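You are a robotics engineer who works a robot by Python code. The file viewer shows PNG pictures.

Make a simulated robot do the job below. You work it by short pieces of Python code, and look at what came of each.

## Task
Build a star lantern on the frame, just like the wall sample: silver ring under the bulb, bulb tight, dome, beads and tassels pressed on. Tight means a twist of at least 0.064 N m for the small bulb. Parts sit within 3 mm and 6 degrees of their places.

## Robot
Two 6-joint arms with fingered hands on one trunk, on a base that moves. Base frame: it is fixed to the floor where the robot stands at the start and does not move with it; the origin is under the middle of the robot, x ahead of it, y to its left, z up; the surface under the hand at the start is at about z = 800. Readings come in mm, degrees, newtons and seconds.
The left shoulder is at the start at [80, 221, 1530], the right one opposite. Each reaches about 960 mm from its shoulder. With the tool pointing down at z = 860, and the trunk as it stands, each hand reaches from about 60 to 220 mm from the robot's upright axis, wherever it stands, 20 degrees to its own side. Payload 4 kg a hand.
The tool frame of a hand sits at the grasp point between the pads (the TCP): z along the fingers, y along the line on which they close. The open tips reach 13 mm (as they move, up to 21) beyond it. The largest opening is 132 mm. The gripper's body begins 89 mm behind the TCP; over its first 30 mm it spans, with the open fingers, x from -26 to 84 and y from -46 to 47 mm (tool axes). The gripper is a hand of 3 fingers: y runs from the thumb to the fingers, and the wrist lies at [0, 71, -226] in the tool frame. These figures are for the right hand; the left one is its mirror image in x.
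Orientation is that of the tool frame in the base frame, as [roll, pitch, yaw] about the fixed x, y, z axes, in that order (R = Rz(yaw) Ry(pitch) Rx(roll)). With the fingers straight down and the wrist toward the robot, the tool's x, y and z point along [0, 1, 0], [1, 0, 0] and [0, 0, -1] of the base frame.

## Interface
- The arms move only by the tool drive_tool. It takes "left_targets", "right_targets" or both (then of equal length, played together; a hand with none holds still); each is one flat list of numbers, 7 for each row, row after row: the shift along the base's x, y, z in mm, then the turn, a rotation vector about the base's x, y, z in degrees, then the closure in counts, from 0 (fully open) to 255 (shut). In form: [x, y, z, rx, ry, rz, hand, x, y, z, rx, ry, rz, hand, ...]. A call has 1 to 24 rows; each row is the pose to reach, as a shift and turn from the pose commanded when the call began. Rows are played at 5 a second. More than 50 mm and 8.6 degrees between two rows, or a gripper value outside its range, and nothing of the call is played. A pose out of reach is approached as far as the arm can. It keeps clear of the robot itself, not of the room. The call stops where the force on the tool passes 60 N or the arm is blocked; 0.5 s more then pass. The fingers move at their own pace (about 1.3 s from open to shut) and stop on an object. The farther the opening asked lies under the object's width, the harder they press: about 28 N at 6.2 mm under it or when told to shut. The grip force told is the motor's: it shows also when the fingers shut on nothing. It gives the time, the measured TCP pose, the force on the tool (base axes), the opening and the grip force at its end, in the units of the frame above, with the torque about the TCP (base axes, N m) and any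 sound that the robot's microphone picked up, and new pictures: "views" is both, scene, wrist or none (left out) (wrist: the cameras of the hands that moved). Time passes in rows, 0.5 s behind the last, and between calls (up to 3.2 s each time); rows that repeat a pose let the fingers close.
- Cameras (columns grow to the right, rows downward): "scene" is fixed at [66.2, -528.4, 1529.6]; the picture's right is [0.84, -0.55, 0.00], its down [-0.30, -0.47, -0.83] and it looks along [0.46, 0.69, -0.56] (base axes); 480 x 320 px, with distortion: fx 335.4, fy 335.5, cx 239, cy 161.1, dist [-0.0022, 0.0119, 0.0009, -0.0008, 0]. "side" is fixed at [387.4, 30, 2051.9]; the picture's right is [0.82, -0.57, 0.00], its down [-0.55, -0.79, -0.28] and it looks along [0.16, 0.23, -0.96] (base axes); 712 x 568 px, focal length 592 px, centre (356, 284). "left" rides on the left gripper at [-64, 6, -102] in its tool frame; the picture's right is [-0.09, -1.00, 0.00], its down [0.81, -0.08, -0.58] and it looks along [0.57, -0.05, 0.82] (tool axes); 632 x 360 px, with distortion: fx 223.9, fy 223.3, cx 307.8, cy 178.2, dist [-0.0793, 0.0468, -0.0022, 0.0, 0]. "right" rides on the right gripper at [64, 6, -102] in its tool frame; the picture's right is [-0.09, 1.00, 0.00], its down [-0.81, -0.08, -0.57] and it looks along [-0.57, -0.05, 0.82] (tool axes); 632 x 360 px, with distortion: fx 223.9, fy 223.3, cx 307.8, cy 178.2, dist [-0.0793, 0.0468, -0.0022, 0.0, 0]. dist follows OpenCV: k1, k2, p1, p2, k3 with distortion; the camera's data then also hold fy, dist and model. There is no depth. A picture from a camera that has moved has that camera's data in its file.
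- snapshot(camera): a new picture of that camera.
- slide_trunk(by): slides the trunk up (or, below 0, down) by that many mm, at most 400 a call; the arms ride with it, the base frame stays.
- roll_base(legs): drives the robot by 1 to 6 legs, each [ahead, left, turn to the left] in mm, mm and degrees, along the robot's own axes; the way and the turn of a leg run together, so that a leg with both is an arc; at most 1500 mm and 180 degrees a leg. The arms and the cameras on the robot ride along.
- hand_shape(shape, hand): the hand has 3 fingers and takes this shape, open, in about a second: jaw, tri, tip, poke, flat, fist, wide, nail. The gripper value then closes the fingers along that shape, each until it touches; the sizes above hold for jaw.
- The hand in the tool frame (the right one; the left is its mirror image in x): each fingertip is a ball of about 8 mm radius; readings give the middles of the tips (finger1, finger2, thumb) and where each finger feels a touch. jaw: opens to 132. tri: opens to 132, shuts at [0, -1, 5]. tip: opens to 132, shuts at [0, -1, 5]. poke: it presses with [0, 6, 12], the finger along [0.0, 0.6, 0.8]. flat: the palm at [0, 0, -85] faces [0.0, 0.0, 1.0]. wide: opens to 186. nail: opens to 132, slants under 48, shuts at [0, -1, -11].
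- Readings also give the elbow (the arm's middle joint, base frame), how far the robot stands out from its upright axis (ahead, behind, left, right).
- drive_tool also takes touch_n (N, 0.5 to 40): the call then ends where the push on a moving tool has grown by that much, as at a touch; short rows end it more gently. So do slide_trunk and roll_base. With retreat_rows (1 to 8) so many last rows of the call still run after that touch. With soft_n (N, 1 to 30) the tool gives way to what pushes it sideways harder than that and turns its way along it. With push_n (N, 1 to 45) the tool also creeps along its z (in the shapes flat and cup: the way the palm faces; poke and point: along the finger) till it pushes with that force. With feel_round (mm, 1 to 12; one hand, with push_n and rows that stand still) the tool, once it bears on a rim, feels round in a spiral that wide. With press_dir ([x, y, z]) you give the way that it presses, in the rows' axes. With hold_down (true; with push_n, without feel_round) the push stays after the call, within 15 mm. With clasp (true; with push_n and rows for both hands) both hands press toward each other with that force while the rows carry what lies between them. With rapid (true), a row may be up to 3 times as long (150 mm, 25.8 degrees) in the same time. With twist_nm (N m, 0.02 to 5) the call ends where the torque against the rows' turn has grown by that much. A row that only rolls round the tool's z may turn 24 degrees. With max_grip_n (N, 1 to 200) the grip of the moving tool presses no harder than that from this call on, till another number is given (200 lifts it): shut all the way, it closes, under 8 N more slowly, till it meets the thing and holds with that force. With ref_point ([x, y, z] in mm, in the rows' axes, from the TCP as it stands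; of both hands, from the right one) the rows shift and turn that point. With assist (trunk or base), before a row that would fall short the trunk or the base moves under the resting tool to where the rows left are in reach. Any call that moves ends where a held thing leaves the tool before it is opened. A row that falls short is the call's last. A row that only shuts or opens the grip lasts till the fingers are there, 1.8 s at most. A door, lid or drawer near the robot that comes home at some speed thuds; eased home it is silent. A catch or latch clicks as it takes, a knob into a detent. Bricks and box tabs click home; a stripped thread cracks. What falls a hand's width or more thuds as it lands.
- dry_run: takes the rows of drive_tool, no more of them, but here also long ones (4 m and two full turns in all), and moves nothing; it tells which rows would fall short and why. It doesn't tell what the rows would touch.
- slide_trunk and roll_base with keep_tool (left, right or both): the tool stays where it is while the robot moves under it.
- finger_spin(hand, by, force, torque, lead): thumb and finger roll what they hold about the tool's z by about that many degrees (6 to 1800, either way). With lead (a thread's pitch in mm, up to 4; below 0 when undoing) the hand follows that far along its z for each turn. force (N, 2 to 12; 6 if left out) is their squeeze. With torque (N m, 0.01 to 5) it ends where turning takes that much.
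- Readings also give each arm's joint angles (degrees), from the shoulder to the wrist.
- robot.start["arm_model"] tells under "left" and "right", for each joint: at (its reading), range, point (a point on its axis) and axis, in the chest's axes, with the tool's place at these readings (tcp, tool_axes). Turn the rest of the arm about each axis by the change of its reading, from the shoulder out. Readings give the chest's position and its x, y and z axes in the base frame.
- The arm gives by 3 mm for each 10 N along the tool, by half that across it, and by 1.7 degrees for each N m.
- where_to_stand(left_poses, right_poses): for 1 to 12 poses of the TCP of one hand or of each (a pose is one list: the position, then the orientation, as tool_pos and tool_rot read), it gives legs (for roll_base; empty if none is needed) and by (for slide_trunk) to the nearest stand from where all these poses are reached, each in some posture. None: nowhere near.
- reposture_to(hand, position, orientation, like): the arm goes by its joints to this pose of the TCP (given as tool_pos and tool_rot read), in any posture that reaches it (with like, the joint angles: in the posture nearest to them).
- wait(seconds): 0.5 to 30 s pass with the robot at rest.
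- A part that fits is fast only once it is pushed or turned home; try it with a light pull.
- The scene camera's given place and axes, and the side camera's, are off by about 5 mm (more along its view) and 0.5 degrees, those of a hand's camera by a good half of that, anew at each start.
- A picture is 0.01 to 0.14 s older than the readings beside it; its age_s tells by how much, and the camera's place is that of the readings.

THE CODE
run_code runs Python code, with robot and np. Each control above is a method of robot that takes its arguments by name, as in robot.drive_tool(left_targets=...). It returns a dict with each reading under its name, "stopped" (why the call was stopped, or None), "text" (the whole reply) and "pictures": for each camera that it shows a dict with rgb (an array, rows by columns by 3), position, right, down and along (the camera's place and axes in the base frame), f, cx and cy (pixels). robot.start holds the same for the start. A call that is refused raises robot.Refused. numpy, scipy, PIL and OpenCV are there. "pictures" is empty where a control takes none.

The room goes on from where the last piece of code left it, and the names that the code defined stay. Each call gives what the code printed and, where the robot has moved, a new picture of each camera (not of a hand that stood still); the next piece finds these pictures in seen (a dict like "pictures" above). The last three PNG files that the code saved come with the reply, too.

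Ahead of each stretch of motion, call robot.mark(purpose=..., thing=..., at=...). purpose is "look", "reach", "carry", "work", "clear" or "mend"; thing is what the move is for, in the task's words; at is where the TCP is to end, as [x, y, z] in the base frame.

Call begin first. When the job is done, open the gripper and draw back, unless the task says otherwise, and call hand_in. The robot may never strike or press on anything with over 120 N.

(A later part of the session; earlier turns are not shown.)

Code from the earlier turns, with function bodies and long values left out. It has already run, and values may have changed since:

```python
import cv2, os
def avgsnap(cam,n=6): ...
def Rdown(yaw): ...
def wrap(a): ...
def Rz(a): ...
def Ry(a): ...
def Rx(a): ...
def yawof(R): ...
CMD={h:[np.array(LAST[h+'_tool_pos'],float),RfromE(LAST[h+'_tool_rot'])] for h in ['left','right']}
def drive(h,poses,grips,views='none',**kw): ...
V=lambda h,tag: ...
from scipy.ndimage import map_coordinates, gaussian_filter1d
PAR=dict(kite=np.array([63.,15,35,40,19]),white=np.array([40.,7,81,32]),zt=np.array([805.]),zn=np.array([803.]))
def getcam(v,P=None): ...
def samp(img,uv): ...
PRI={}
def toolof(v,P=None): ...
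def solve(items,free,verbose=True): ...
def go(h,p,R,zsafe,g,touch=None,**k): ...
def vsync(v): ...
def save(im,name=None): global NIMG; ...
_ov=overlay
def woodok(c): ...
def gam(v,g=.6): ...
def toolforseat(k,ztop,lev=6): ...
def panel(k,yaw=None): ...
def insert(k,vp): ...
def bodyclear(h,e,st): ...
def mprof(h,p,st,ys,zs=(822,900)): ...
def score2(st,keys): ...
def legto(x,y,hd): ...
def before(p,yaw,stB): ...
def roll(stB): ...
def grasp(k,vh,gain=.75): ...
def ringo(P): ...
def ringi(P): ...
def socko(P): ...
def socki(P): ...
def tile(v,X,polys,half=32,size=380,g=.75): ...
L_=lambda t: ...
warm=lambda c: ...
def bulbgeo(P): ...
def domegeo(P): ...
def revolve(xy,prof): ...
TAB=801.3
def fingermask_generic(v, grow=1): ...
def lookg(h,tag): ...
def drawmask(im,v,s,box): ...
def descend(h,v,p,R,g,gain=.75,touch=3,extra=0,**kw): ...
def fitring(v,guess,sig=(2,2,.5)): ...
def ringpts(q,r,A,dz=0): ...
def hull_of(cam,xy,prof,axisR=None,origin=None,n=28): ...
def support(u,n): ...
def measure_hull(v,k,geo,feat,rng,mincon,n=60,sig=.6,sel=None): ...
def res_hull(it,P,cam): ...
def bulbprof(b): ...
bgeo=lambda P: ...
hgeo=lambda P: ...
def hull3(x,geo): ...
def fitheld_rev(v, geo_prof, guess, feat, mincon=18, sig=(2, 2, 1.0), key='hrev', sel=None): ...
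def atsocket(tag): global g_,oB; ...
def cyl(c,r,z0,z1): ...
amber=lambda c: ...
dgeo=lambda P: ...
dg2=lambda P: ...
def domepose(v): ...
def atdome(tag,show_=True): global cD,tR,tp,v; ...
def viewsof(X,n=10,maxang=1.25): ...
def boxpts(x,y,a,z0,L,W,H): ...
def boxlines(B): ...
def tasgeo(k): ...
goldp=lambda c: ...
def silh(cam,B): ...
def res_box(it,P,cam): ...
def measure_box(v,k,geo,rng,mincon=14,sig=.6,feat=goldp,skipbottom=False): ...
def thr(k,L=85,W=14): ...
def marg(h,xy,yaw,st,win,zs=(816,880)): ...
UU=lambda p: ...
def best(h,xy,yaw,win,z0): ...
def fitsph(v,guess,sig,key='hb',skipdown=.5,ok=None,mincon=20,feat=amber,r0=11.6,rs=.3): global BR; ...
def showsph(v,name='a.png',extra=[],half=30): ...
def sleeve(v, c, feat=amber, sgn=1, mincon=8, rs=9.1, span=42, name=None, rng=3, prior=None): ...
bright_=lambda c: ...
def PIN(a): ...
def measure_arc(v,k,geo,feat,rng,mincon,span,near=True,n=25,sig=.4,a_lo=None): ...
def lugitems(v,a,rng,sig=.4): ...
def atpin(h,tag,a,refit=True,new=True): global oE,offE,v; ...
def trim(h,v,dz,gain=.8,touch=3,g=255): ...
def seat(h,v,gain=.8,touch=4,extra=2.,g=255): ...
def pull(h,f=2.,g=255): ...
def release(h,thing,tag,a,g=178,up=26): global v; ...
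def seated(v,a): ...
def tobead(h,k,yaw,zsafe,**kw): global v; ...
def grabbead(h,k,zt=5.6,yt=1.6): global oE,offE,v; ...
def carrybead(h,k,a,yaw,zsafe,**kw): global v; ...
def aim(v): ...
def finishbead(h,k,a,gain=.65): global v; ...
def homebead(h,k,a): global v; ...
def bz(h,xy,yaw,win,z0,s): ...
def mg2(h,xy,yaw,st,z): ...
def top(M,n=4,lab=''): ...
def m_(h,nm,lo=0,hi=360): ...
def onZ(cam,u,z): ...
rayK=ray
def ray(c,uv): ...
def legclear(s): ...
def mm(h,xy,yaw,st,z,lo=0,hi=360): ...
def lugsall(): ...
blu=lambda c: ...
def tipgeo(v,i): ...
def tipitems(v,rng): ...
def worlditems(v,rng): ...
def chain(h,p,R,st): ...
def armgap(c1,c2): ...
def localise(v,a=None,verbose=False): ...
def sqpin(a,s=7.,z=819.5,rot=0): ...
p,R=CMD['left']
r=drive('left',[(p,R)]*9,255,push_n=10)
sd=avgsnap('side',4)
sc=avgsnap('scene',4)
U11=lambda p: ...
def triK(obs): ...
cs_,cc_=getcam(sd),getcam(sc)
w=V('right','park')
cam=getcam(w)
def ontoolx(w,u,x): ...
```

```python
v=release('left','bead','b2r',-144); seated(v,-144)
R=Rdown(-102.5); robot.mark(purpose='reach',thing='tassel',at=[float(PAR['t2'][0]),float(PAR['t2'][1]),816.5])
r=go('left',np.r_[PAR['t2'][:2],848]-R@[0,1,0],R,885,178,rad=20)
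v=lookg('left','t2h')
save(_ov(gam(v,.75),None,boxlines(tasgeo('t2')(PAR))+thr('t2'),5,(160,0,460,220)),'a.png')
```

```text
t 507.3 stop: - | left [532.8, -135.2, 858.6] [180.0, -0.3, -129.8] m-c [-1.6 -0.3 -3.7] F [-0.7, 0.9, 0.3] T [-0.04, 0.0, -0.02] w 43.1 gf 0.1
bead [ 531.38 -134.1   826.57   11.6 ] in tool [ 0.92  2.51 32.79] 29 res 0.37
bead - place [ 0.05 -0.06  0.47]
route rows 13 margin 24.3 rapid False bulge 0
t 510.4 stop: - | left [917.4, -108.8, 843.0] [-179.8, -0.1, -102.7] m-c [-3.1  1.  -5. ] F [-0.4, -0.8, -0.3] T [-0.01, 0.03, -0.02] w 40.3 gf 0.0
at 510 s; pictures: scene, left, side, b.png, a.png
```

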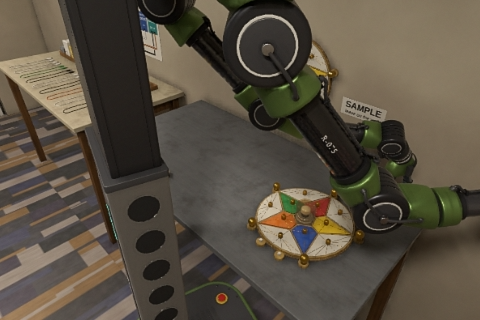

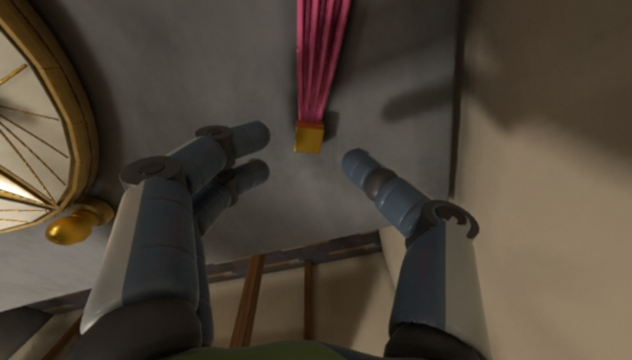

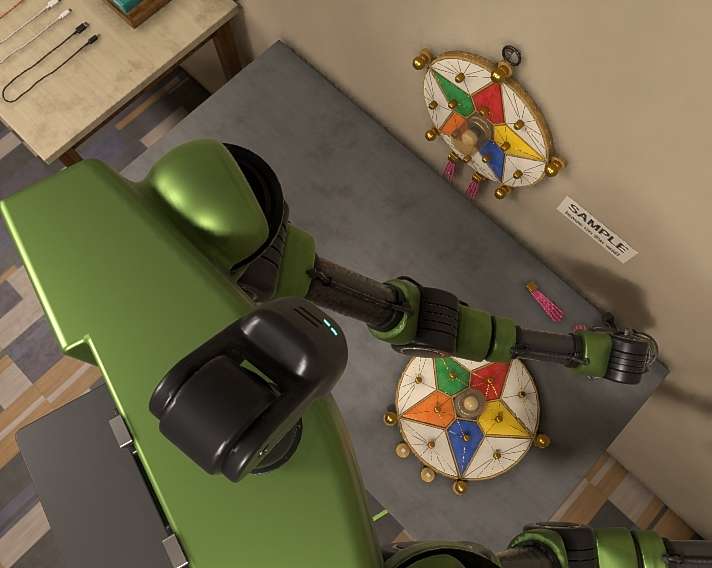

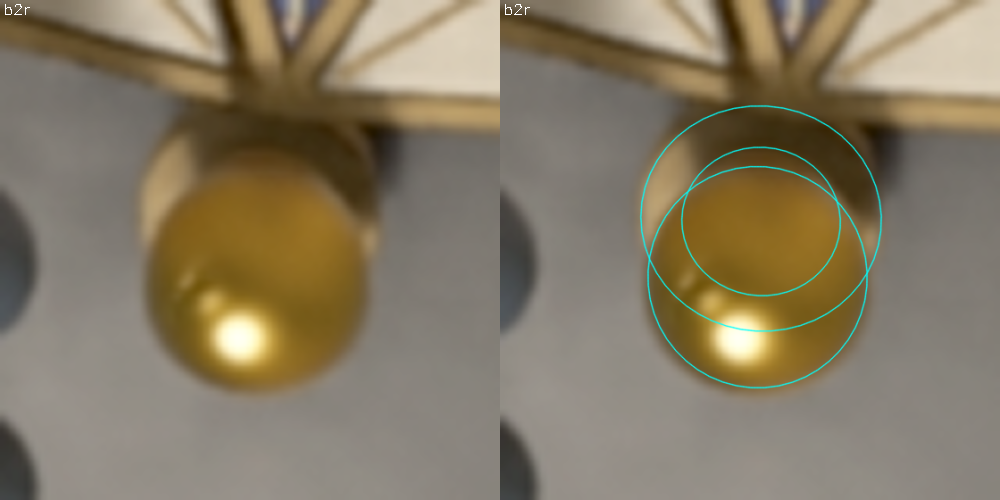

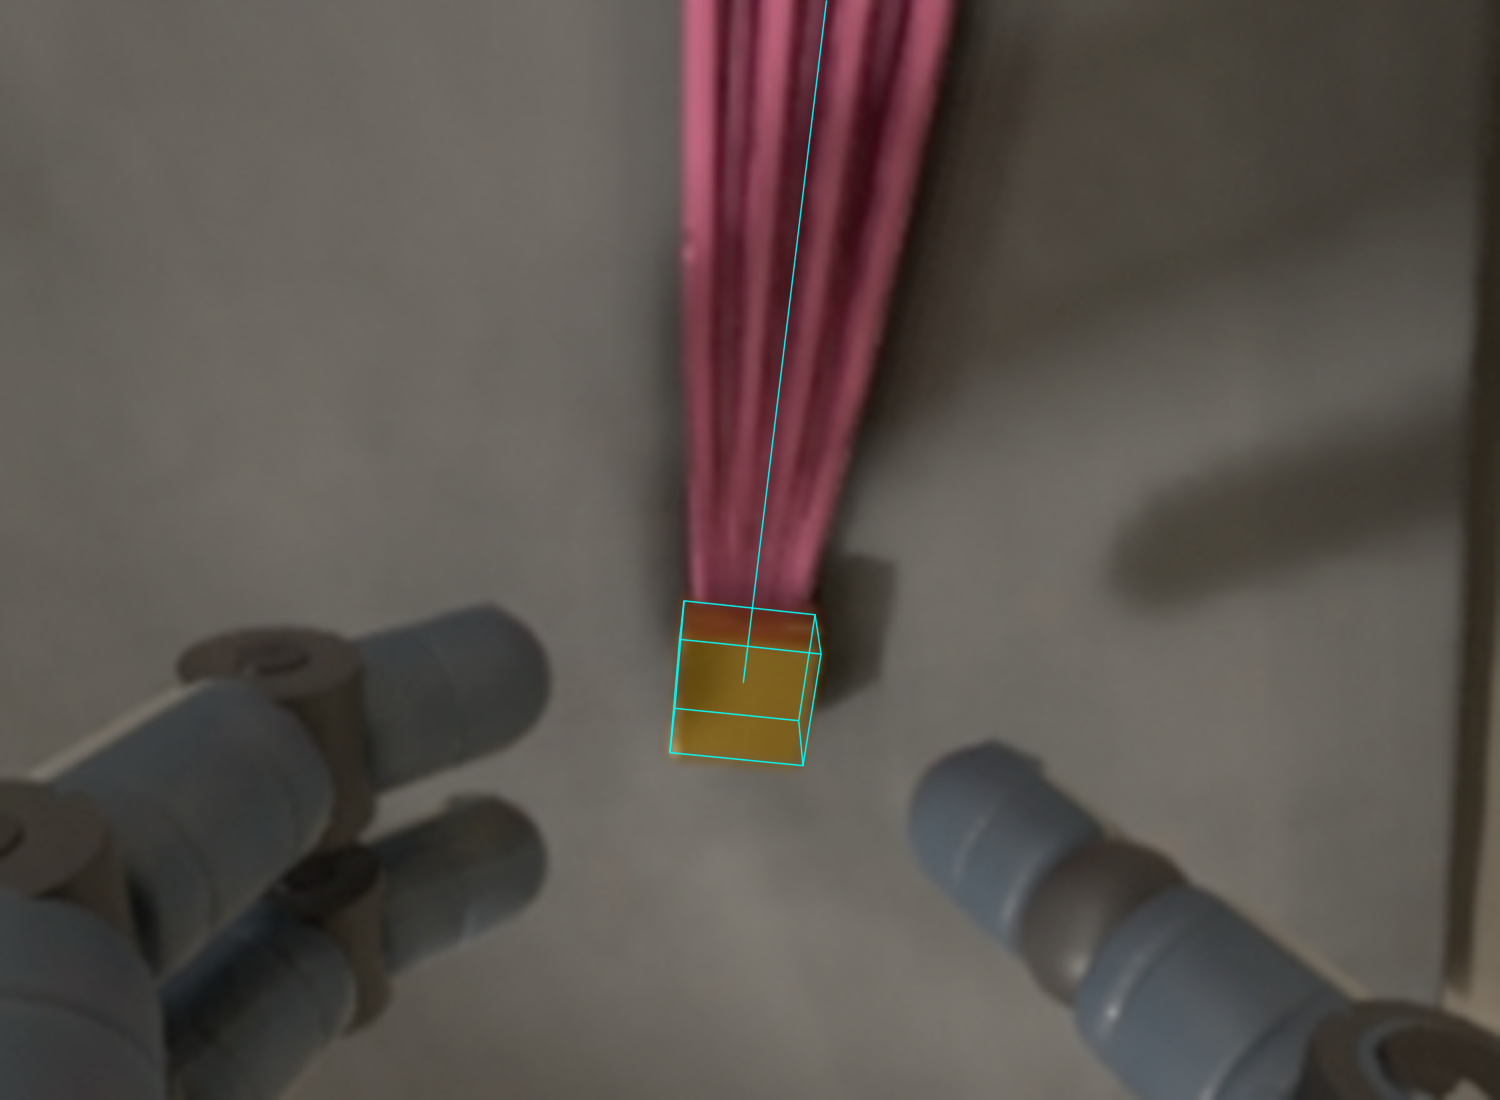

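```python
def tframe(q): return np.array(q[:3]),Rz(q[3])@Ry(q[4])@Rx(q[5])
PAR['tsh']=np.array([17.5,18.,13.7,7.,.11,0.,6.]); PRI['tsh']=(PAR['tsh'].copy(),np.array([1,1,1,2,.1,.002,.5]))
def tloc(kind,t,P):
    L,W,H,w0,w1,w2,ht=P['tsh']; t=np.asarray(t,float); o=np.ones_like(t)
    if kind=='far':  return np.c_[-L/2*o,t*W/2,H*o],np.array([-1,0,0.])
    if kind=='near': return np.c_[L/2*o,t*W/2,H*o],np.array([1,0,0.])
    if kind=='sp':   return np.c_[t*L/2,W/2*o,H*o],np.array([0,1,0.])
    if kind=='sm':   return np.c_[t*L/2,-W/2*o,H*o],np.array([0,-1,0.])
    if kind=='tp':   return np.c_[t,(w0+w1*t+w2*t*t),ht*o],np.array([0,1,0.])
    if kind=='tm':   return np.c_[t,-(w0+w1*t+w2*t*t),ht*o],np.array([0,-1,0.])
def res_tas(it,P,cam):
    c,R=tframe(P[it['k']]); X=c+tloc(it['kind'],it['T'],P)[0]@R.T; return ((cam.proj(X)-it['uv'])*it['n']).sum(1)/it['sig']
pinkf=lambda c:c[...,0]-c[...,1]
TFE={'far':(goldp,12,np.linspace(-.75,.75,9)),'near':(lambda c:c[...,1],8,np.linspace(-.75,.75,9)),'sp':(goldp,12,np.linspace(-.8,.8,9)),'sm':(goldp,12,np.linspace(-.8,.8,9)),'tp':(pinkf,12,np.arange(16,76,3.)),'tm':(pinkf,12,np.arange(16,76,3.))}
def tasitems(v,k,rng,usemask=True,kinds=None):
    cam=getcam(v); c,R=tframe(PAR[k]); img=v['rgb'].astype(float); H,W=img.shape[:2]; ts=np.arange(-rng-3,rng+3.01,.25); its=[]
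    for kind,(feat,mc,T) in TFE.items():
        if kinds and kind not in kinds: continue
        Xl,N=tloc(kind,T,PAR); X=c+Xl@R.T; u=cam.proj(X); d=cam.proj(c+tloc(kind,T+.01,PAR)[0]@R.T)-u; d/=np.linalg.norm(d,axis=1)[:,None]; n=np.c_[d[:,1],-d[:,0]]; n*=np.sign((n*(cam.proj(X+.3*R@N)-u)).sum(1))[:,None]; out=[]
        for i in range(len(T)):
            if not(8<u[i,0]<W-8 and 3<u[i,1]<H-8): continue
            f=feat(np.mean([samp(img,u[i]+ts[:,None]*n[i]+o*d[i]) for o in(-.7,0,.7)],0)); g=-gaussian_filter1d(f,2.2,order=1); g[:12]=0; g[-12:]=0; j=int(g.argmax())
            if j<=12 or j>=len(ts)-13 or f[j-8]-f[j+8]<mc: continue
            q=u[i]+(ts[j]+.25*.5*(g[j-1]-g[j+1])/(g[j-1]-2*g[j]+g[j+1]-1e-12))*n[i]
            if usemask and v['mask'][int(np.clip(round(q[1]),0,H-1)),int(np.clip(round(q[0]),0,W-1))]: continue
            out.append((T[i],*q,*n[i]))
        if len(out)>=2: o=np.array(out); its.append(dict(v=v,type='tas',k=k,kind=kind,fn=res_tas,T=o[:,0],uv=o[:,1:3],n=o[:,3:5],sig=.5))
    return its
def taslines(k):
    c,R=tframe(PAR[k]); L,W,H=PAR['tsh'][:3]; B=boxpts(0,0,0,0,L,W,H)@R.T+c
    return boxlines(B)+[c+tloc(kd,np.linspace(10,90,12),PAR)[0]@R.T for kd in('tp','tm')]
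def intool(v,k):
    tp,tR=toolof(v); c,R=tframe(PAR[k]); return tR.T@(c-tp),tR.T@R
def fittas(v,k,guess,sig,free=(),rngs=(5,3,2),pr=True):
    PAR[k]=np.array(guess,float); PRI[k]=(PAR[k].copy(),np.array(sig,float))
    for rng in rngs: it=tasitems(v,k,rng); solve(it,[k]+list(free),False)
    o,Ro=intool(v,k); v['it']=it
    if pr: print(k,np.round(PAR[k],2),'in tool',np.round(o,2),'dyaw',round(float(wrap(PAR[k][3]-yawof(toolof(v)[1]))),1),[(i['kind'],len(i['T']),round(float(np.sqrt(np.mean(res_tas(i,PAR,getcam(v))**2)))*.5,2)) for i in it])
    return o,Ro
def showtas(v,k,name='a.png',extra=[],box=(230,0,390,200)):
    save(np.hstack([_ov(gam(v,.7),None,[],5,box),_ov(gam(v,.7),None,taslines(k)+extra,5,box,np.concatenate([i['uv'] for i in v['it']]))]),name)
fittas(v,'T2',[*PAR['t2'][:2],TAB,77,0,0],[3,3,.05,3,.05,.05],free=['tsh']); print(PAR['tsh']); showtas(v,'T2')
```

```text
T2 [ 919.39 -109.42  801.3    77.02    0.      0.  ] in tool [ 0.27 -1.42 43.05] dyaw 179.7 [('far', 9, 0.06), ('near', 9, 0.19), ('sp', 9, 0.25), ('sm', 9, 0.2), ('tp', 19, 0.28), ('tm', 20, 0.37)]
[17.29510067 17.55186084 13.70351072  6.53944393  0.10244832 -0.00008912  5.84304374]
at 510 s; pictures: a.png
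```

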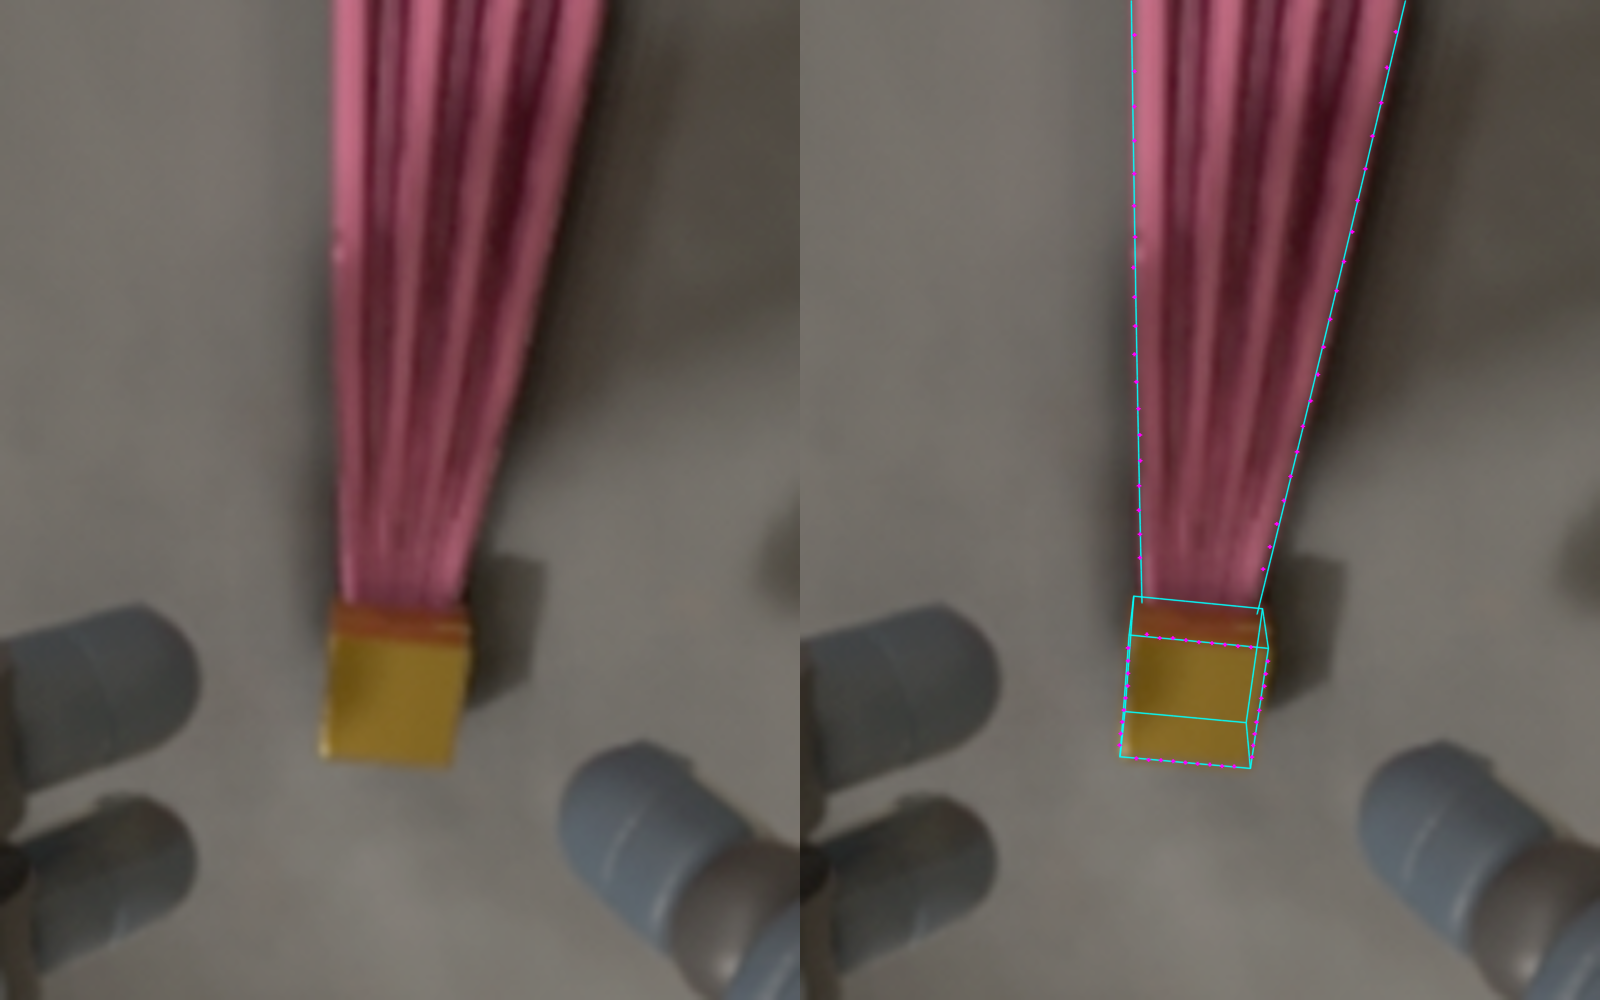

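```python
def tasdown(h,v,k,fl,g=190,gain=.75):
    vsync(v); R=Rdown(PAR[k][3]+fl); p0=CMD[h][0]; pt=np.array(PAR[k][:3])-R@np.array([0,.7,0]); xy=p0[:2]+gain*(pt[:2]-p0[:2])
    zs=[p0[2]-(p0[2]-819)*b for b in (.3,.65,.9,1)]+list(np.arange(818,812.5,-.8))
    ps=[(np.r_[p0[:2]+(xy-p0[:2])*(.8 if i==0 else 1),z],R) for i,z in enumerate(zs)]
    return drive(h,ps,g,touch_n=2)
r=tasdown('left',v,'T2',180)
v=lookg('left','t2d'); print(r['left_fingertips'])
o,Ro=fittas(v,'T2',PAR['T2'],[3,3,1,1,.05,.05]); showtas(v,'T2')
```

```text
t 513.6 stop: stopped in row 11 (left hand): the force on the tool changed by as muc | left [920.6, -111.0, 814.4] [179.7, 0.2, -103.2] m-c [0. 0. 0.] F [0.3, 1.3, 2.6] T [-0.02, -0.03, 0.03] w 33.2 gf 0.1
    {'left_touch': [None, None, [1.6, -27.5, 14.2]]}
[[-12.1, 25.0, 4.7], [11.8, 25.0, 4.4], [0.2, -26.1, 3.7]]
T2 [ 920.11 -108.84  801.84   76.86    0.01    0.  ] in tool [-2.14  2.3  13.18] dyaw -179.9 [('far', 9, 0.12), ('near', 9, 0.14), ('sp', 9, 0.31), ('sm', 9, 0.33), ('tp', 17, 0.43), ('tm', 18, 0.63)]
at 514 s; pictures: scene, left, side, a.png
```

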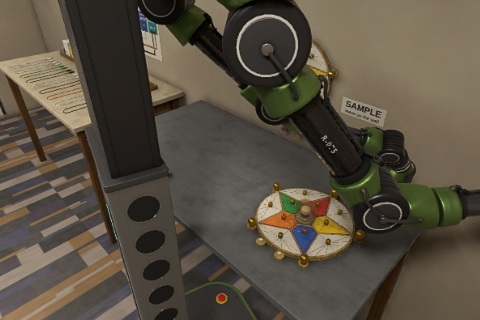

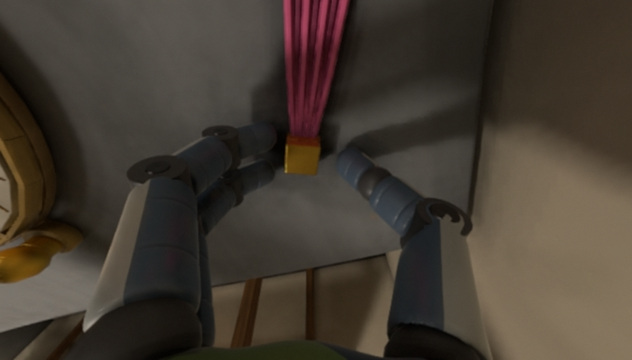

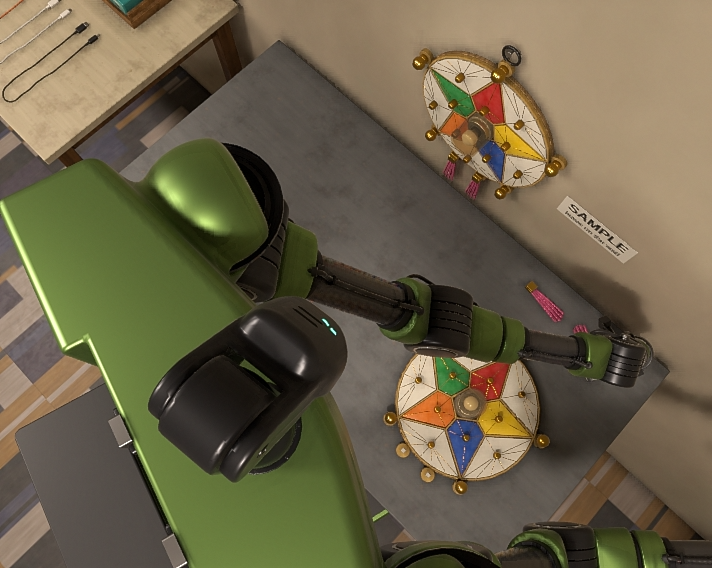

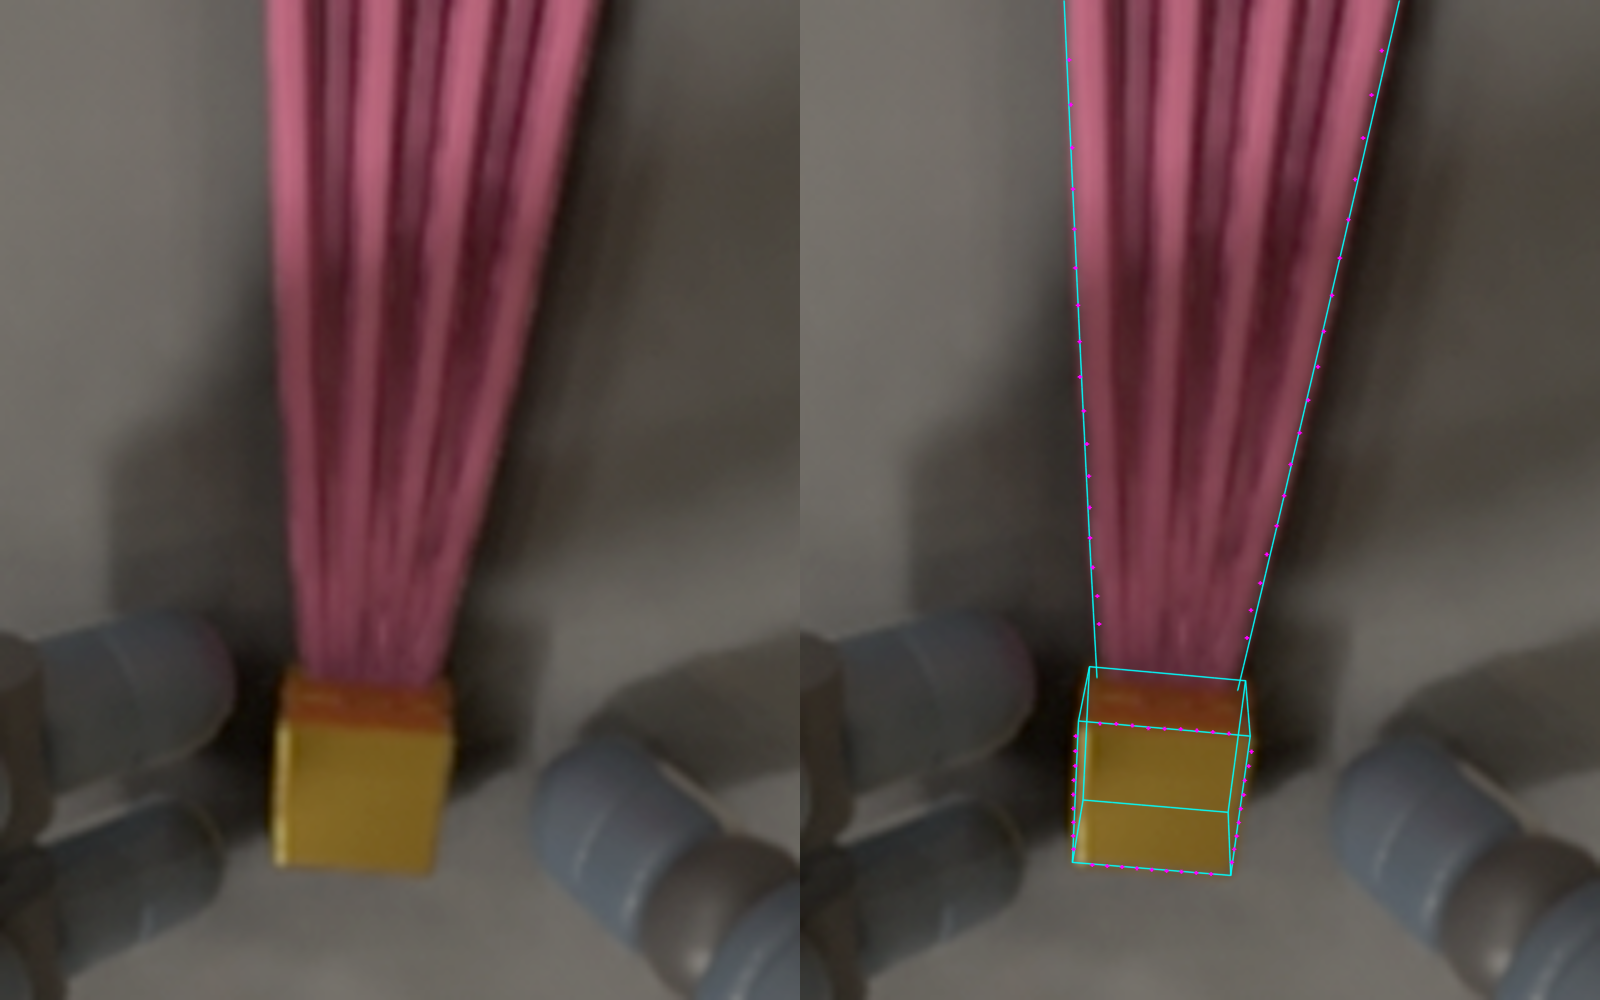

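```python
p,R=CMD['left']; p=p+.8*(R@np.array([-1.8,1.6,0]))+[0,0,1.8]
r=drive('left',[(p,R)]*2,198)
v=lookg('left','t2d2'); print(r['left_fingertips'])
o,Ro=fittas(v,'T2',[*PAR['T2'][:2],TAB,*PAR['T2'][3:]],[3,3,.7,1,.05,.05]); showtas(v,'T2')
```

```text
t 515.0 stop: - | left [920.6, -108.9, 816.1] [179.6, 0.1, -103.2] m-c [ 0.9  0.4 -0.1] F [0.2, -1.0, -0.3] T [0.01, 0.0, -0.01] w 28.6 gf 0.1
[[-11.9, 23.0, 5.0], [11.5, 23.2, 5.4], [0.2, -24.1, 5.5]]
T2 [ 918.26 -109.14  801.78   75.82    0.02   -0.  ] in tool [-0.15  2.   15.12] dyaw 179.0 [('far', 9, 0.19), ('near', 9, 0.15), ('sp', 9, 0.35), ('sm', 9, 0.28), ('tp', 18, 0.48), ('tm', 19, 0.56)]
at 515 s; pictures: scene, left, side, a.png
```

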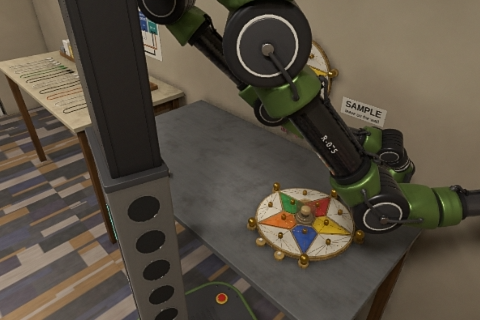

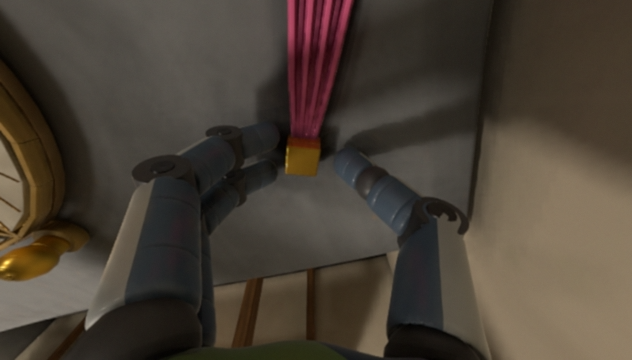

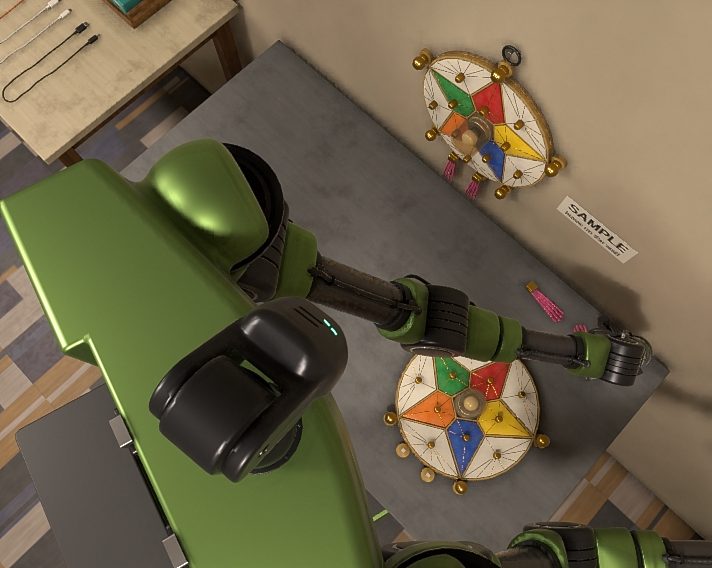

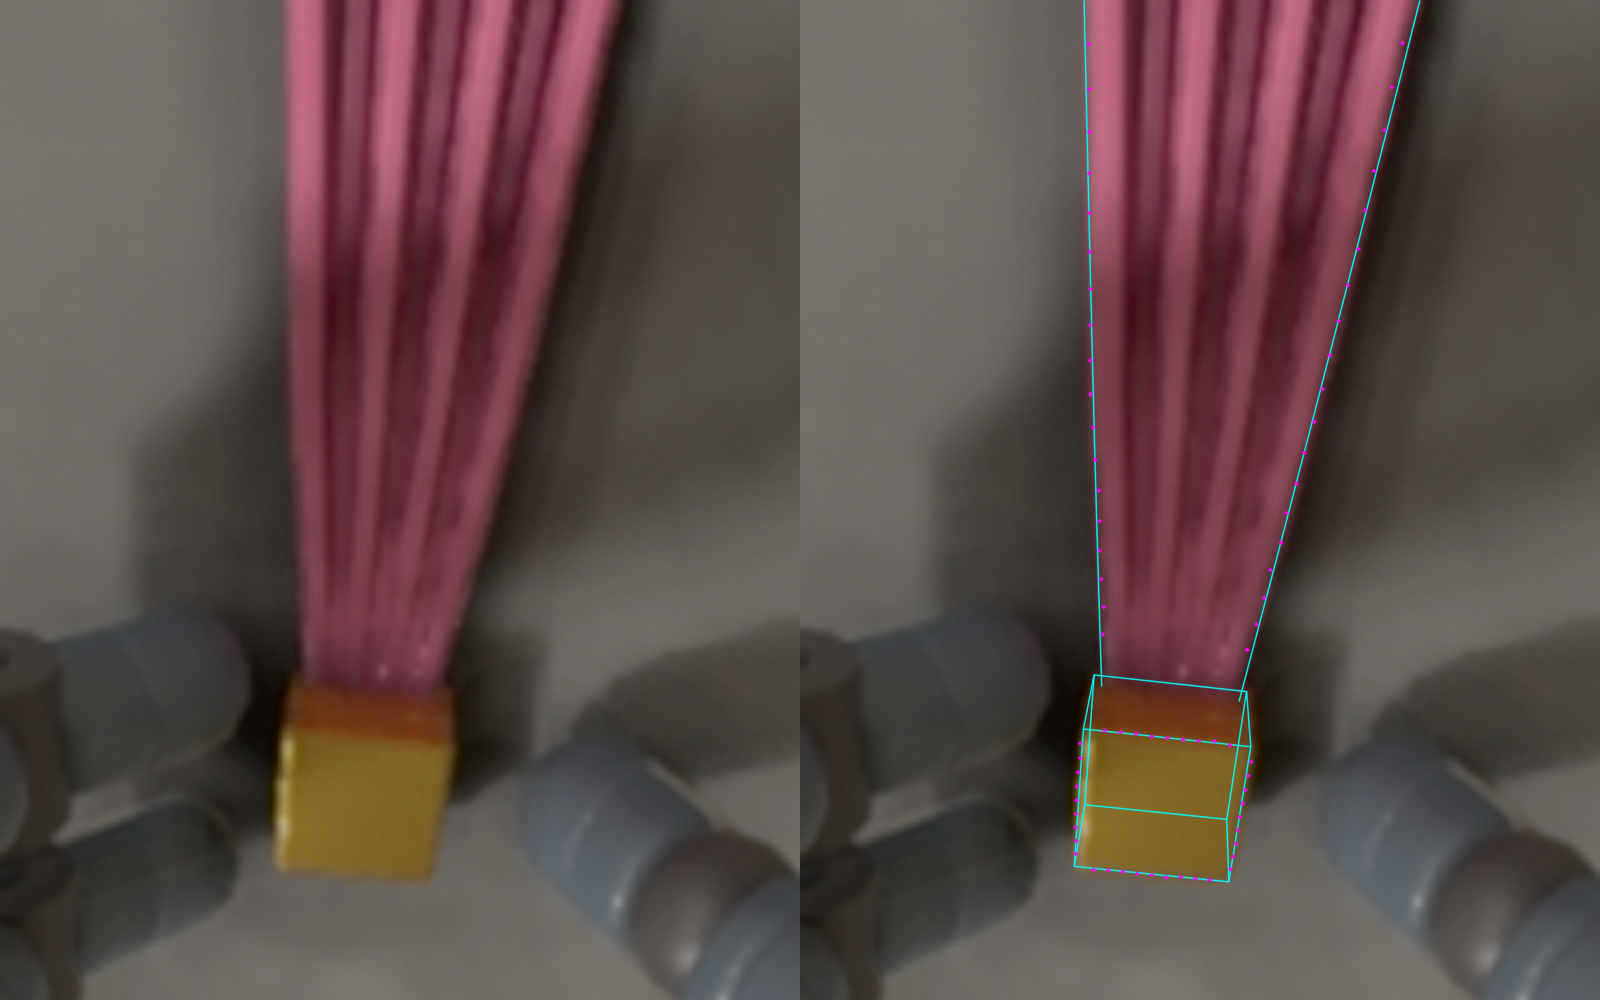

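```python
p,R=CMD['left']; p=p+.6*(R@np.array([0,1.0,0]))-[0,0,.7]
r=drive('left',[(p,R)]*5,255,max_grip_n=7)
r=drive('left',[(p,R)]*2,255,max_grip_n=14)
v=lookg('left','t2g'); print(r['left_fingertips'])
o,Ro=fittas(v,'T2',[*PAR['T2'][:2],TAB+.4,*PAR['T2'][3:]],[3,3,.6,4,1.5,1.5]); showtas(v,'T2')
```

```text
t 517.0 stop: - | left [919.0, -108.2, 816.3] [179.6, 0.1, -103.2] m-c [-0.1  1.   0.8] F [0.02, -0.11, 0.17] T [0.0, -0.01, 0.02] w 12.9 gf 7.1
    {'left_touch': [[-8.7, 10.4, 4.2], [9.2, 11.0, 4.6], [0.2, -7.8, 3.3]]}
t 517.7 stop: - | left [919.0, -108.2, 816.3] [179.6, 0.1, -103.2] m-c [-0.1  1.   0.8] F [0.19, 0.02, 0.11] T [0.0, -0.03, -0.02] w 13.8 gf 13.8
    {'left_touch': [[-9.2, 10.4, 5.7], [9.2, 10.6, 5.1], [-0.6, -7.3, 3.3]]}
[[-11.7, 15.9, 4.7], [11.9, 14.5, 5.1], [-0.3, -13.9, 4.2]]
T2 [ 917.45 -108.33  801.76   75.08    1.01   -0.93] in tool [ 0.54  1.39 14.97] dyaw 178.3 [('far', 7, 0.04), ('near', 8, 0.17), ('sp', 2, 0.3), ('sm', 2, 0.22), ('tp', 17, 0.13), ('tm', 19, 0.51)]
at 518 s; pictures: scene, left, side, a.png
```

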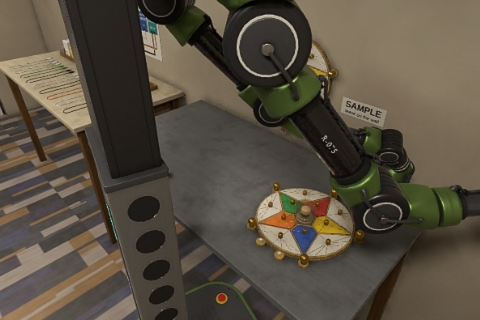

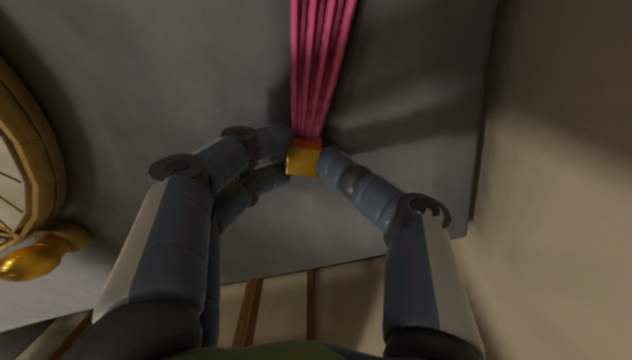

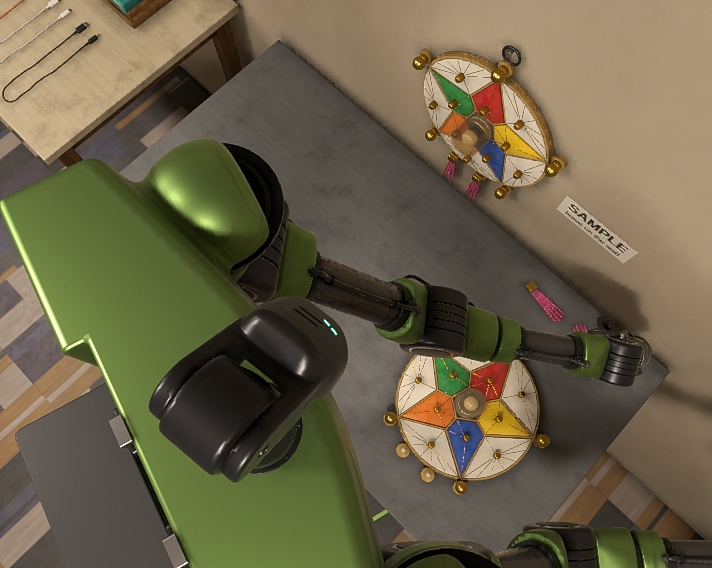

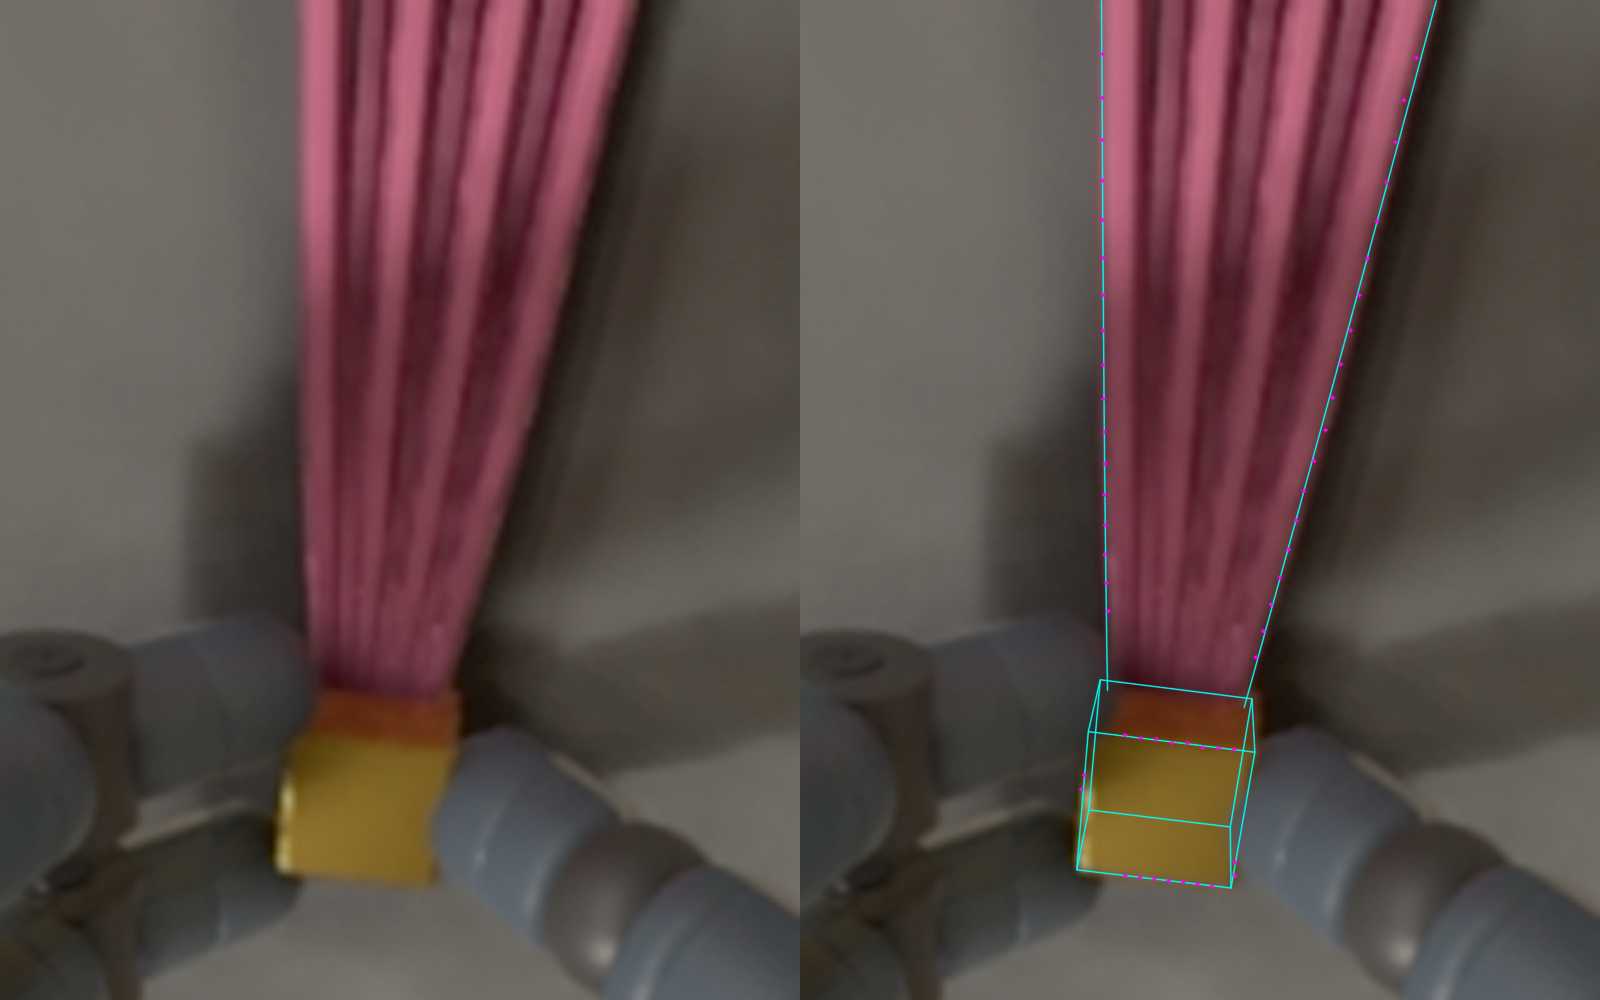

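```python
def tloc(kind,t,P):
    L,W,H=P['tsh'][:3]; t=np.asarray(t,float); o=np.ones_like(t)
    if kind=='far':  return np.c_[-L/2*o,t*W/2,H*o],np.array([-1,0,0.])
    if kind=='near': return np.c_[L/2*o,t*W/2,H*o],np.array([1,0,0.])
    if kind=='sp':   return np.c_[t*L/2,W/2*o,H*o],np.array([0,1,0.])
    if kind=='sm':   return np.c_[t*L/2,-W/2*o,H*o],np.array([0,-1,0.])
    if kind=='vp':   return np.c_[L/2*o,W/2*o,H*t],np.array([0,1,0.])
    if kind=='vm':   return np.c_[L/2*o,-W/2*o,H*t],np.array([0,-1,0.])
    w=np.interp(t,[10,30,50,70,90],P['tsh'][3:8]); ht=P['tsh'][8]
    if kind=='tp':   return np.c_[t,w,ht*o],np.array([0,1,0.])
    if kind=='tm':   return np.c_[t,-w,ht*o],np.array([0,-1,0.])
TFE['vp']=(goldp,10,np.linspace(.15,.9,8)); TFE['vm']=(goldp,10,np.linspace(.15,.9,8))
PAR['tsh']=np.array([17.5,17.7,13.7,7.5,9.5,11.4,13.2,15,6.]); PRI['tsh']=(PAR['tsh'].copy(),np.array([1,1,.3,1,1,1,1,1,1.5]))
vs=[V('left',t) for t in ('t2h','t2d','t2d2')]; G={'t2h':[919.39,-109.42,801.3,77.02,0,0],'t2d':[920.11,-108.84,801.3,76.86,0,0],'t2d2':[918.26,-109.14,801.3,75.82,0,0]}
for t in G: PAR['T'+t]=np.array(G[t]); PRI['T'+t]=(PAR['T'+t].copy(),np.array([3,3,.5,3,.1,.1]))
for rng in (3,2):
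    its=[i for w in vs for i in tasitems(w,'T'+w['tag'],rng)]; solve(its,['tsh']+['T'+t for t in G],rng==2)
print([(i['kind'],round(float(np.mean(res_tas(i,PAR,getcam(i['v']))))*.5,2),round(float(np.std(res_tas(i,PAR,getcam(i['v']))))*.5,2)) for i in its])
for w in vs: fittas(w,'Tx',PAR['T'+w['tag']],[3,3,.6,4,3,4],rngs=(2,2))
o,Ro=fittas(v,'T2',[*PAR['T2'][:2],TAB+.4,PAR['T2'][3],0,0],[3,3,.6,4,3,4]); showtas(v,'T2')
```

```text
tsh [17.44 17.83 13.77  7.12  9.65 11.73 13.03 15.11  4.56] +- [0.11 0.09 0.29 0.2  0.15 0.14 0.14 0.88 1.18]
Tt2h [ 919.43 -109.47  801.13   76.97   -0.02    0.01] +- [0.07 0.26 0.43 0.11 0.1  0.1 ]
Tt2d [ 920.06 -109.13  801.3    76.88    0.01   -0.01] +- [0.08 0.28 0.38 0.08 0.1  0.1 ]
Tt2d2 [ 918.24 -109.28  801.51   75.8     0.     -0.01] +- [0.08 0.28 0.38 0.08 0.1  0.1 ]
rms 0.40 n 285
[('far', 0.1, 0.07), ('near', 0.08, 0.19), ('sp', 0.21, 0.24), ('sm', 0.22, 0.18), ('tp', -0.17, 0.27), ('tm', -0.03, 0.2), ('vp', 0.15, 0.2), ('vm', -0.24, 0.24), ('far', -0.04, 0.05), ('near', -0.01, 0.14), ('sp', -0.09, 0.17), ('sm', -0.02, 0.25), ('tp', 0.08, 0.19), ('tm', 0.02, 0.27), ('vp', -0.03, 0.09), ('vm', 0.0, 0.12), ('far', -0.05, 0.1), ('near', -0.01, 0.13), ('sp', -0.06, 0.21), ('sm', 0.03, 0.2), ('tp', 0.04, 0.24), ('tm', -0.01, 0.21), ('vp', -0.07, 0.11), ('vm', -0.12, 0.21)]
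Tx [ 919.31 -109.3   800.94   76.9    -0.99    0.89] in tool [ 0.17 -1.31 43.41] dyaw 179.6 [('far', 9, 0.07), ('near', 9, 0.21), ('sp', 9, 0.27), ('sm', 9, 0.29), ('tp', 19, 0.28), ('tm', 20, 0.15), ('vp', 6, 0.22), ('vm', 6, 0.36)]
Tx [ 920.12 -109.19  801.34   76.93    0.3    -0.38] in tool [-1.8   2.21 13.67] dyaw -179.9 [('far', 9, 0.07), ('near', 9, 0.15), ('sp', 9, 0.17), ('sm', 9, 0.27), ('tp', 18, 0.19), ('tm', 18, 0.26), ('vp', 8, 0.11), ('vm', 5, 0.1)]
Tx [ 918.33 -109.27  801.63   75.87    0.14   -0.49] in tool [-0.04  1.9  15.27] dyaw 179.0 [('far', 9, 0.12), ('near', 9, 0.13), ('sp', 9, 0.21), ('sm', 9, 0.21), ('tp', 18, 0.24), ('tm', 19, 0.19), ('vp', 7, 0.17), ('vm', 6, 0.2)]
T2 [ 917.82 -108.09  801.91   75.35    0.2    -1.99] in tool [ 0.22  1.08 14.82] dyaw 178.6 [('far', 7, 0.05), ('near', 8, 0.18), ('sp', 2, 0.19), ('sm', 2, 0.38), ('tp', 18, 0.3), ('tm', 19, 0.19), ('vm', 5, 0.51)]
at 518 s; pictures: a.png
```

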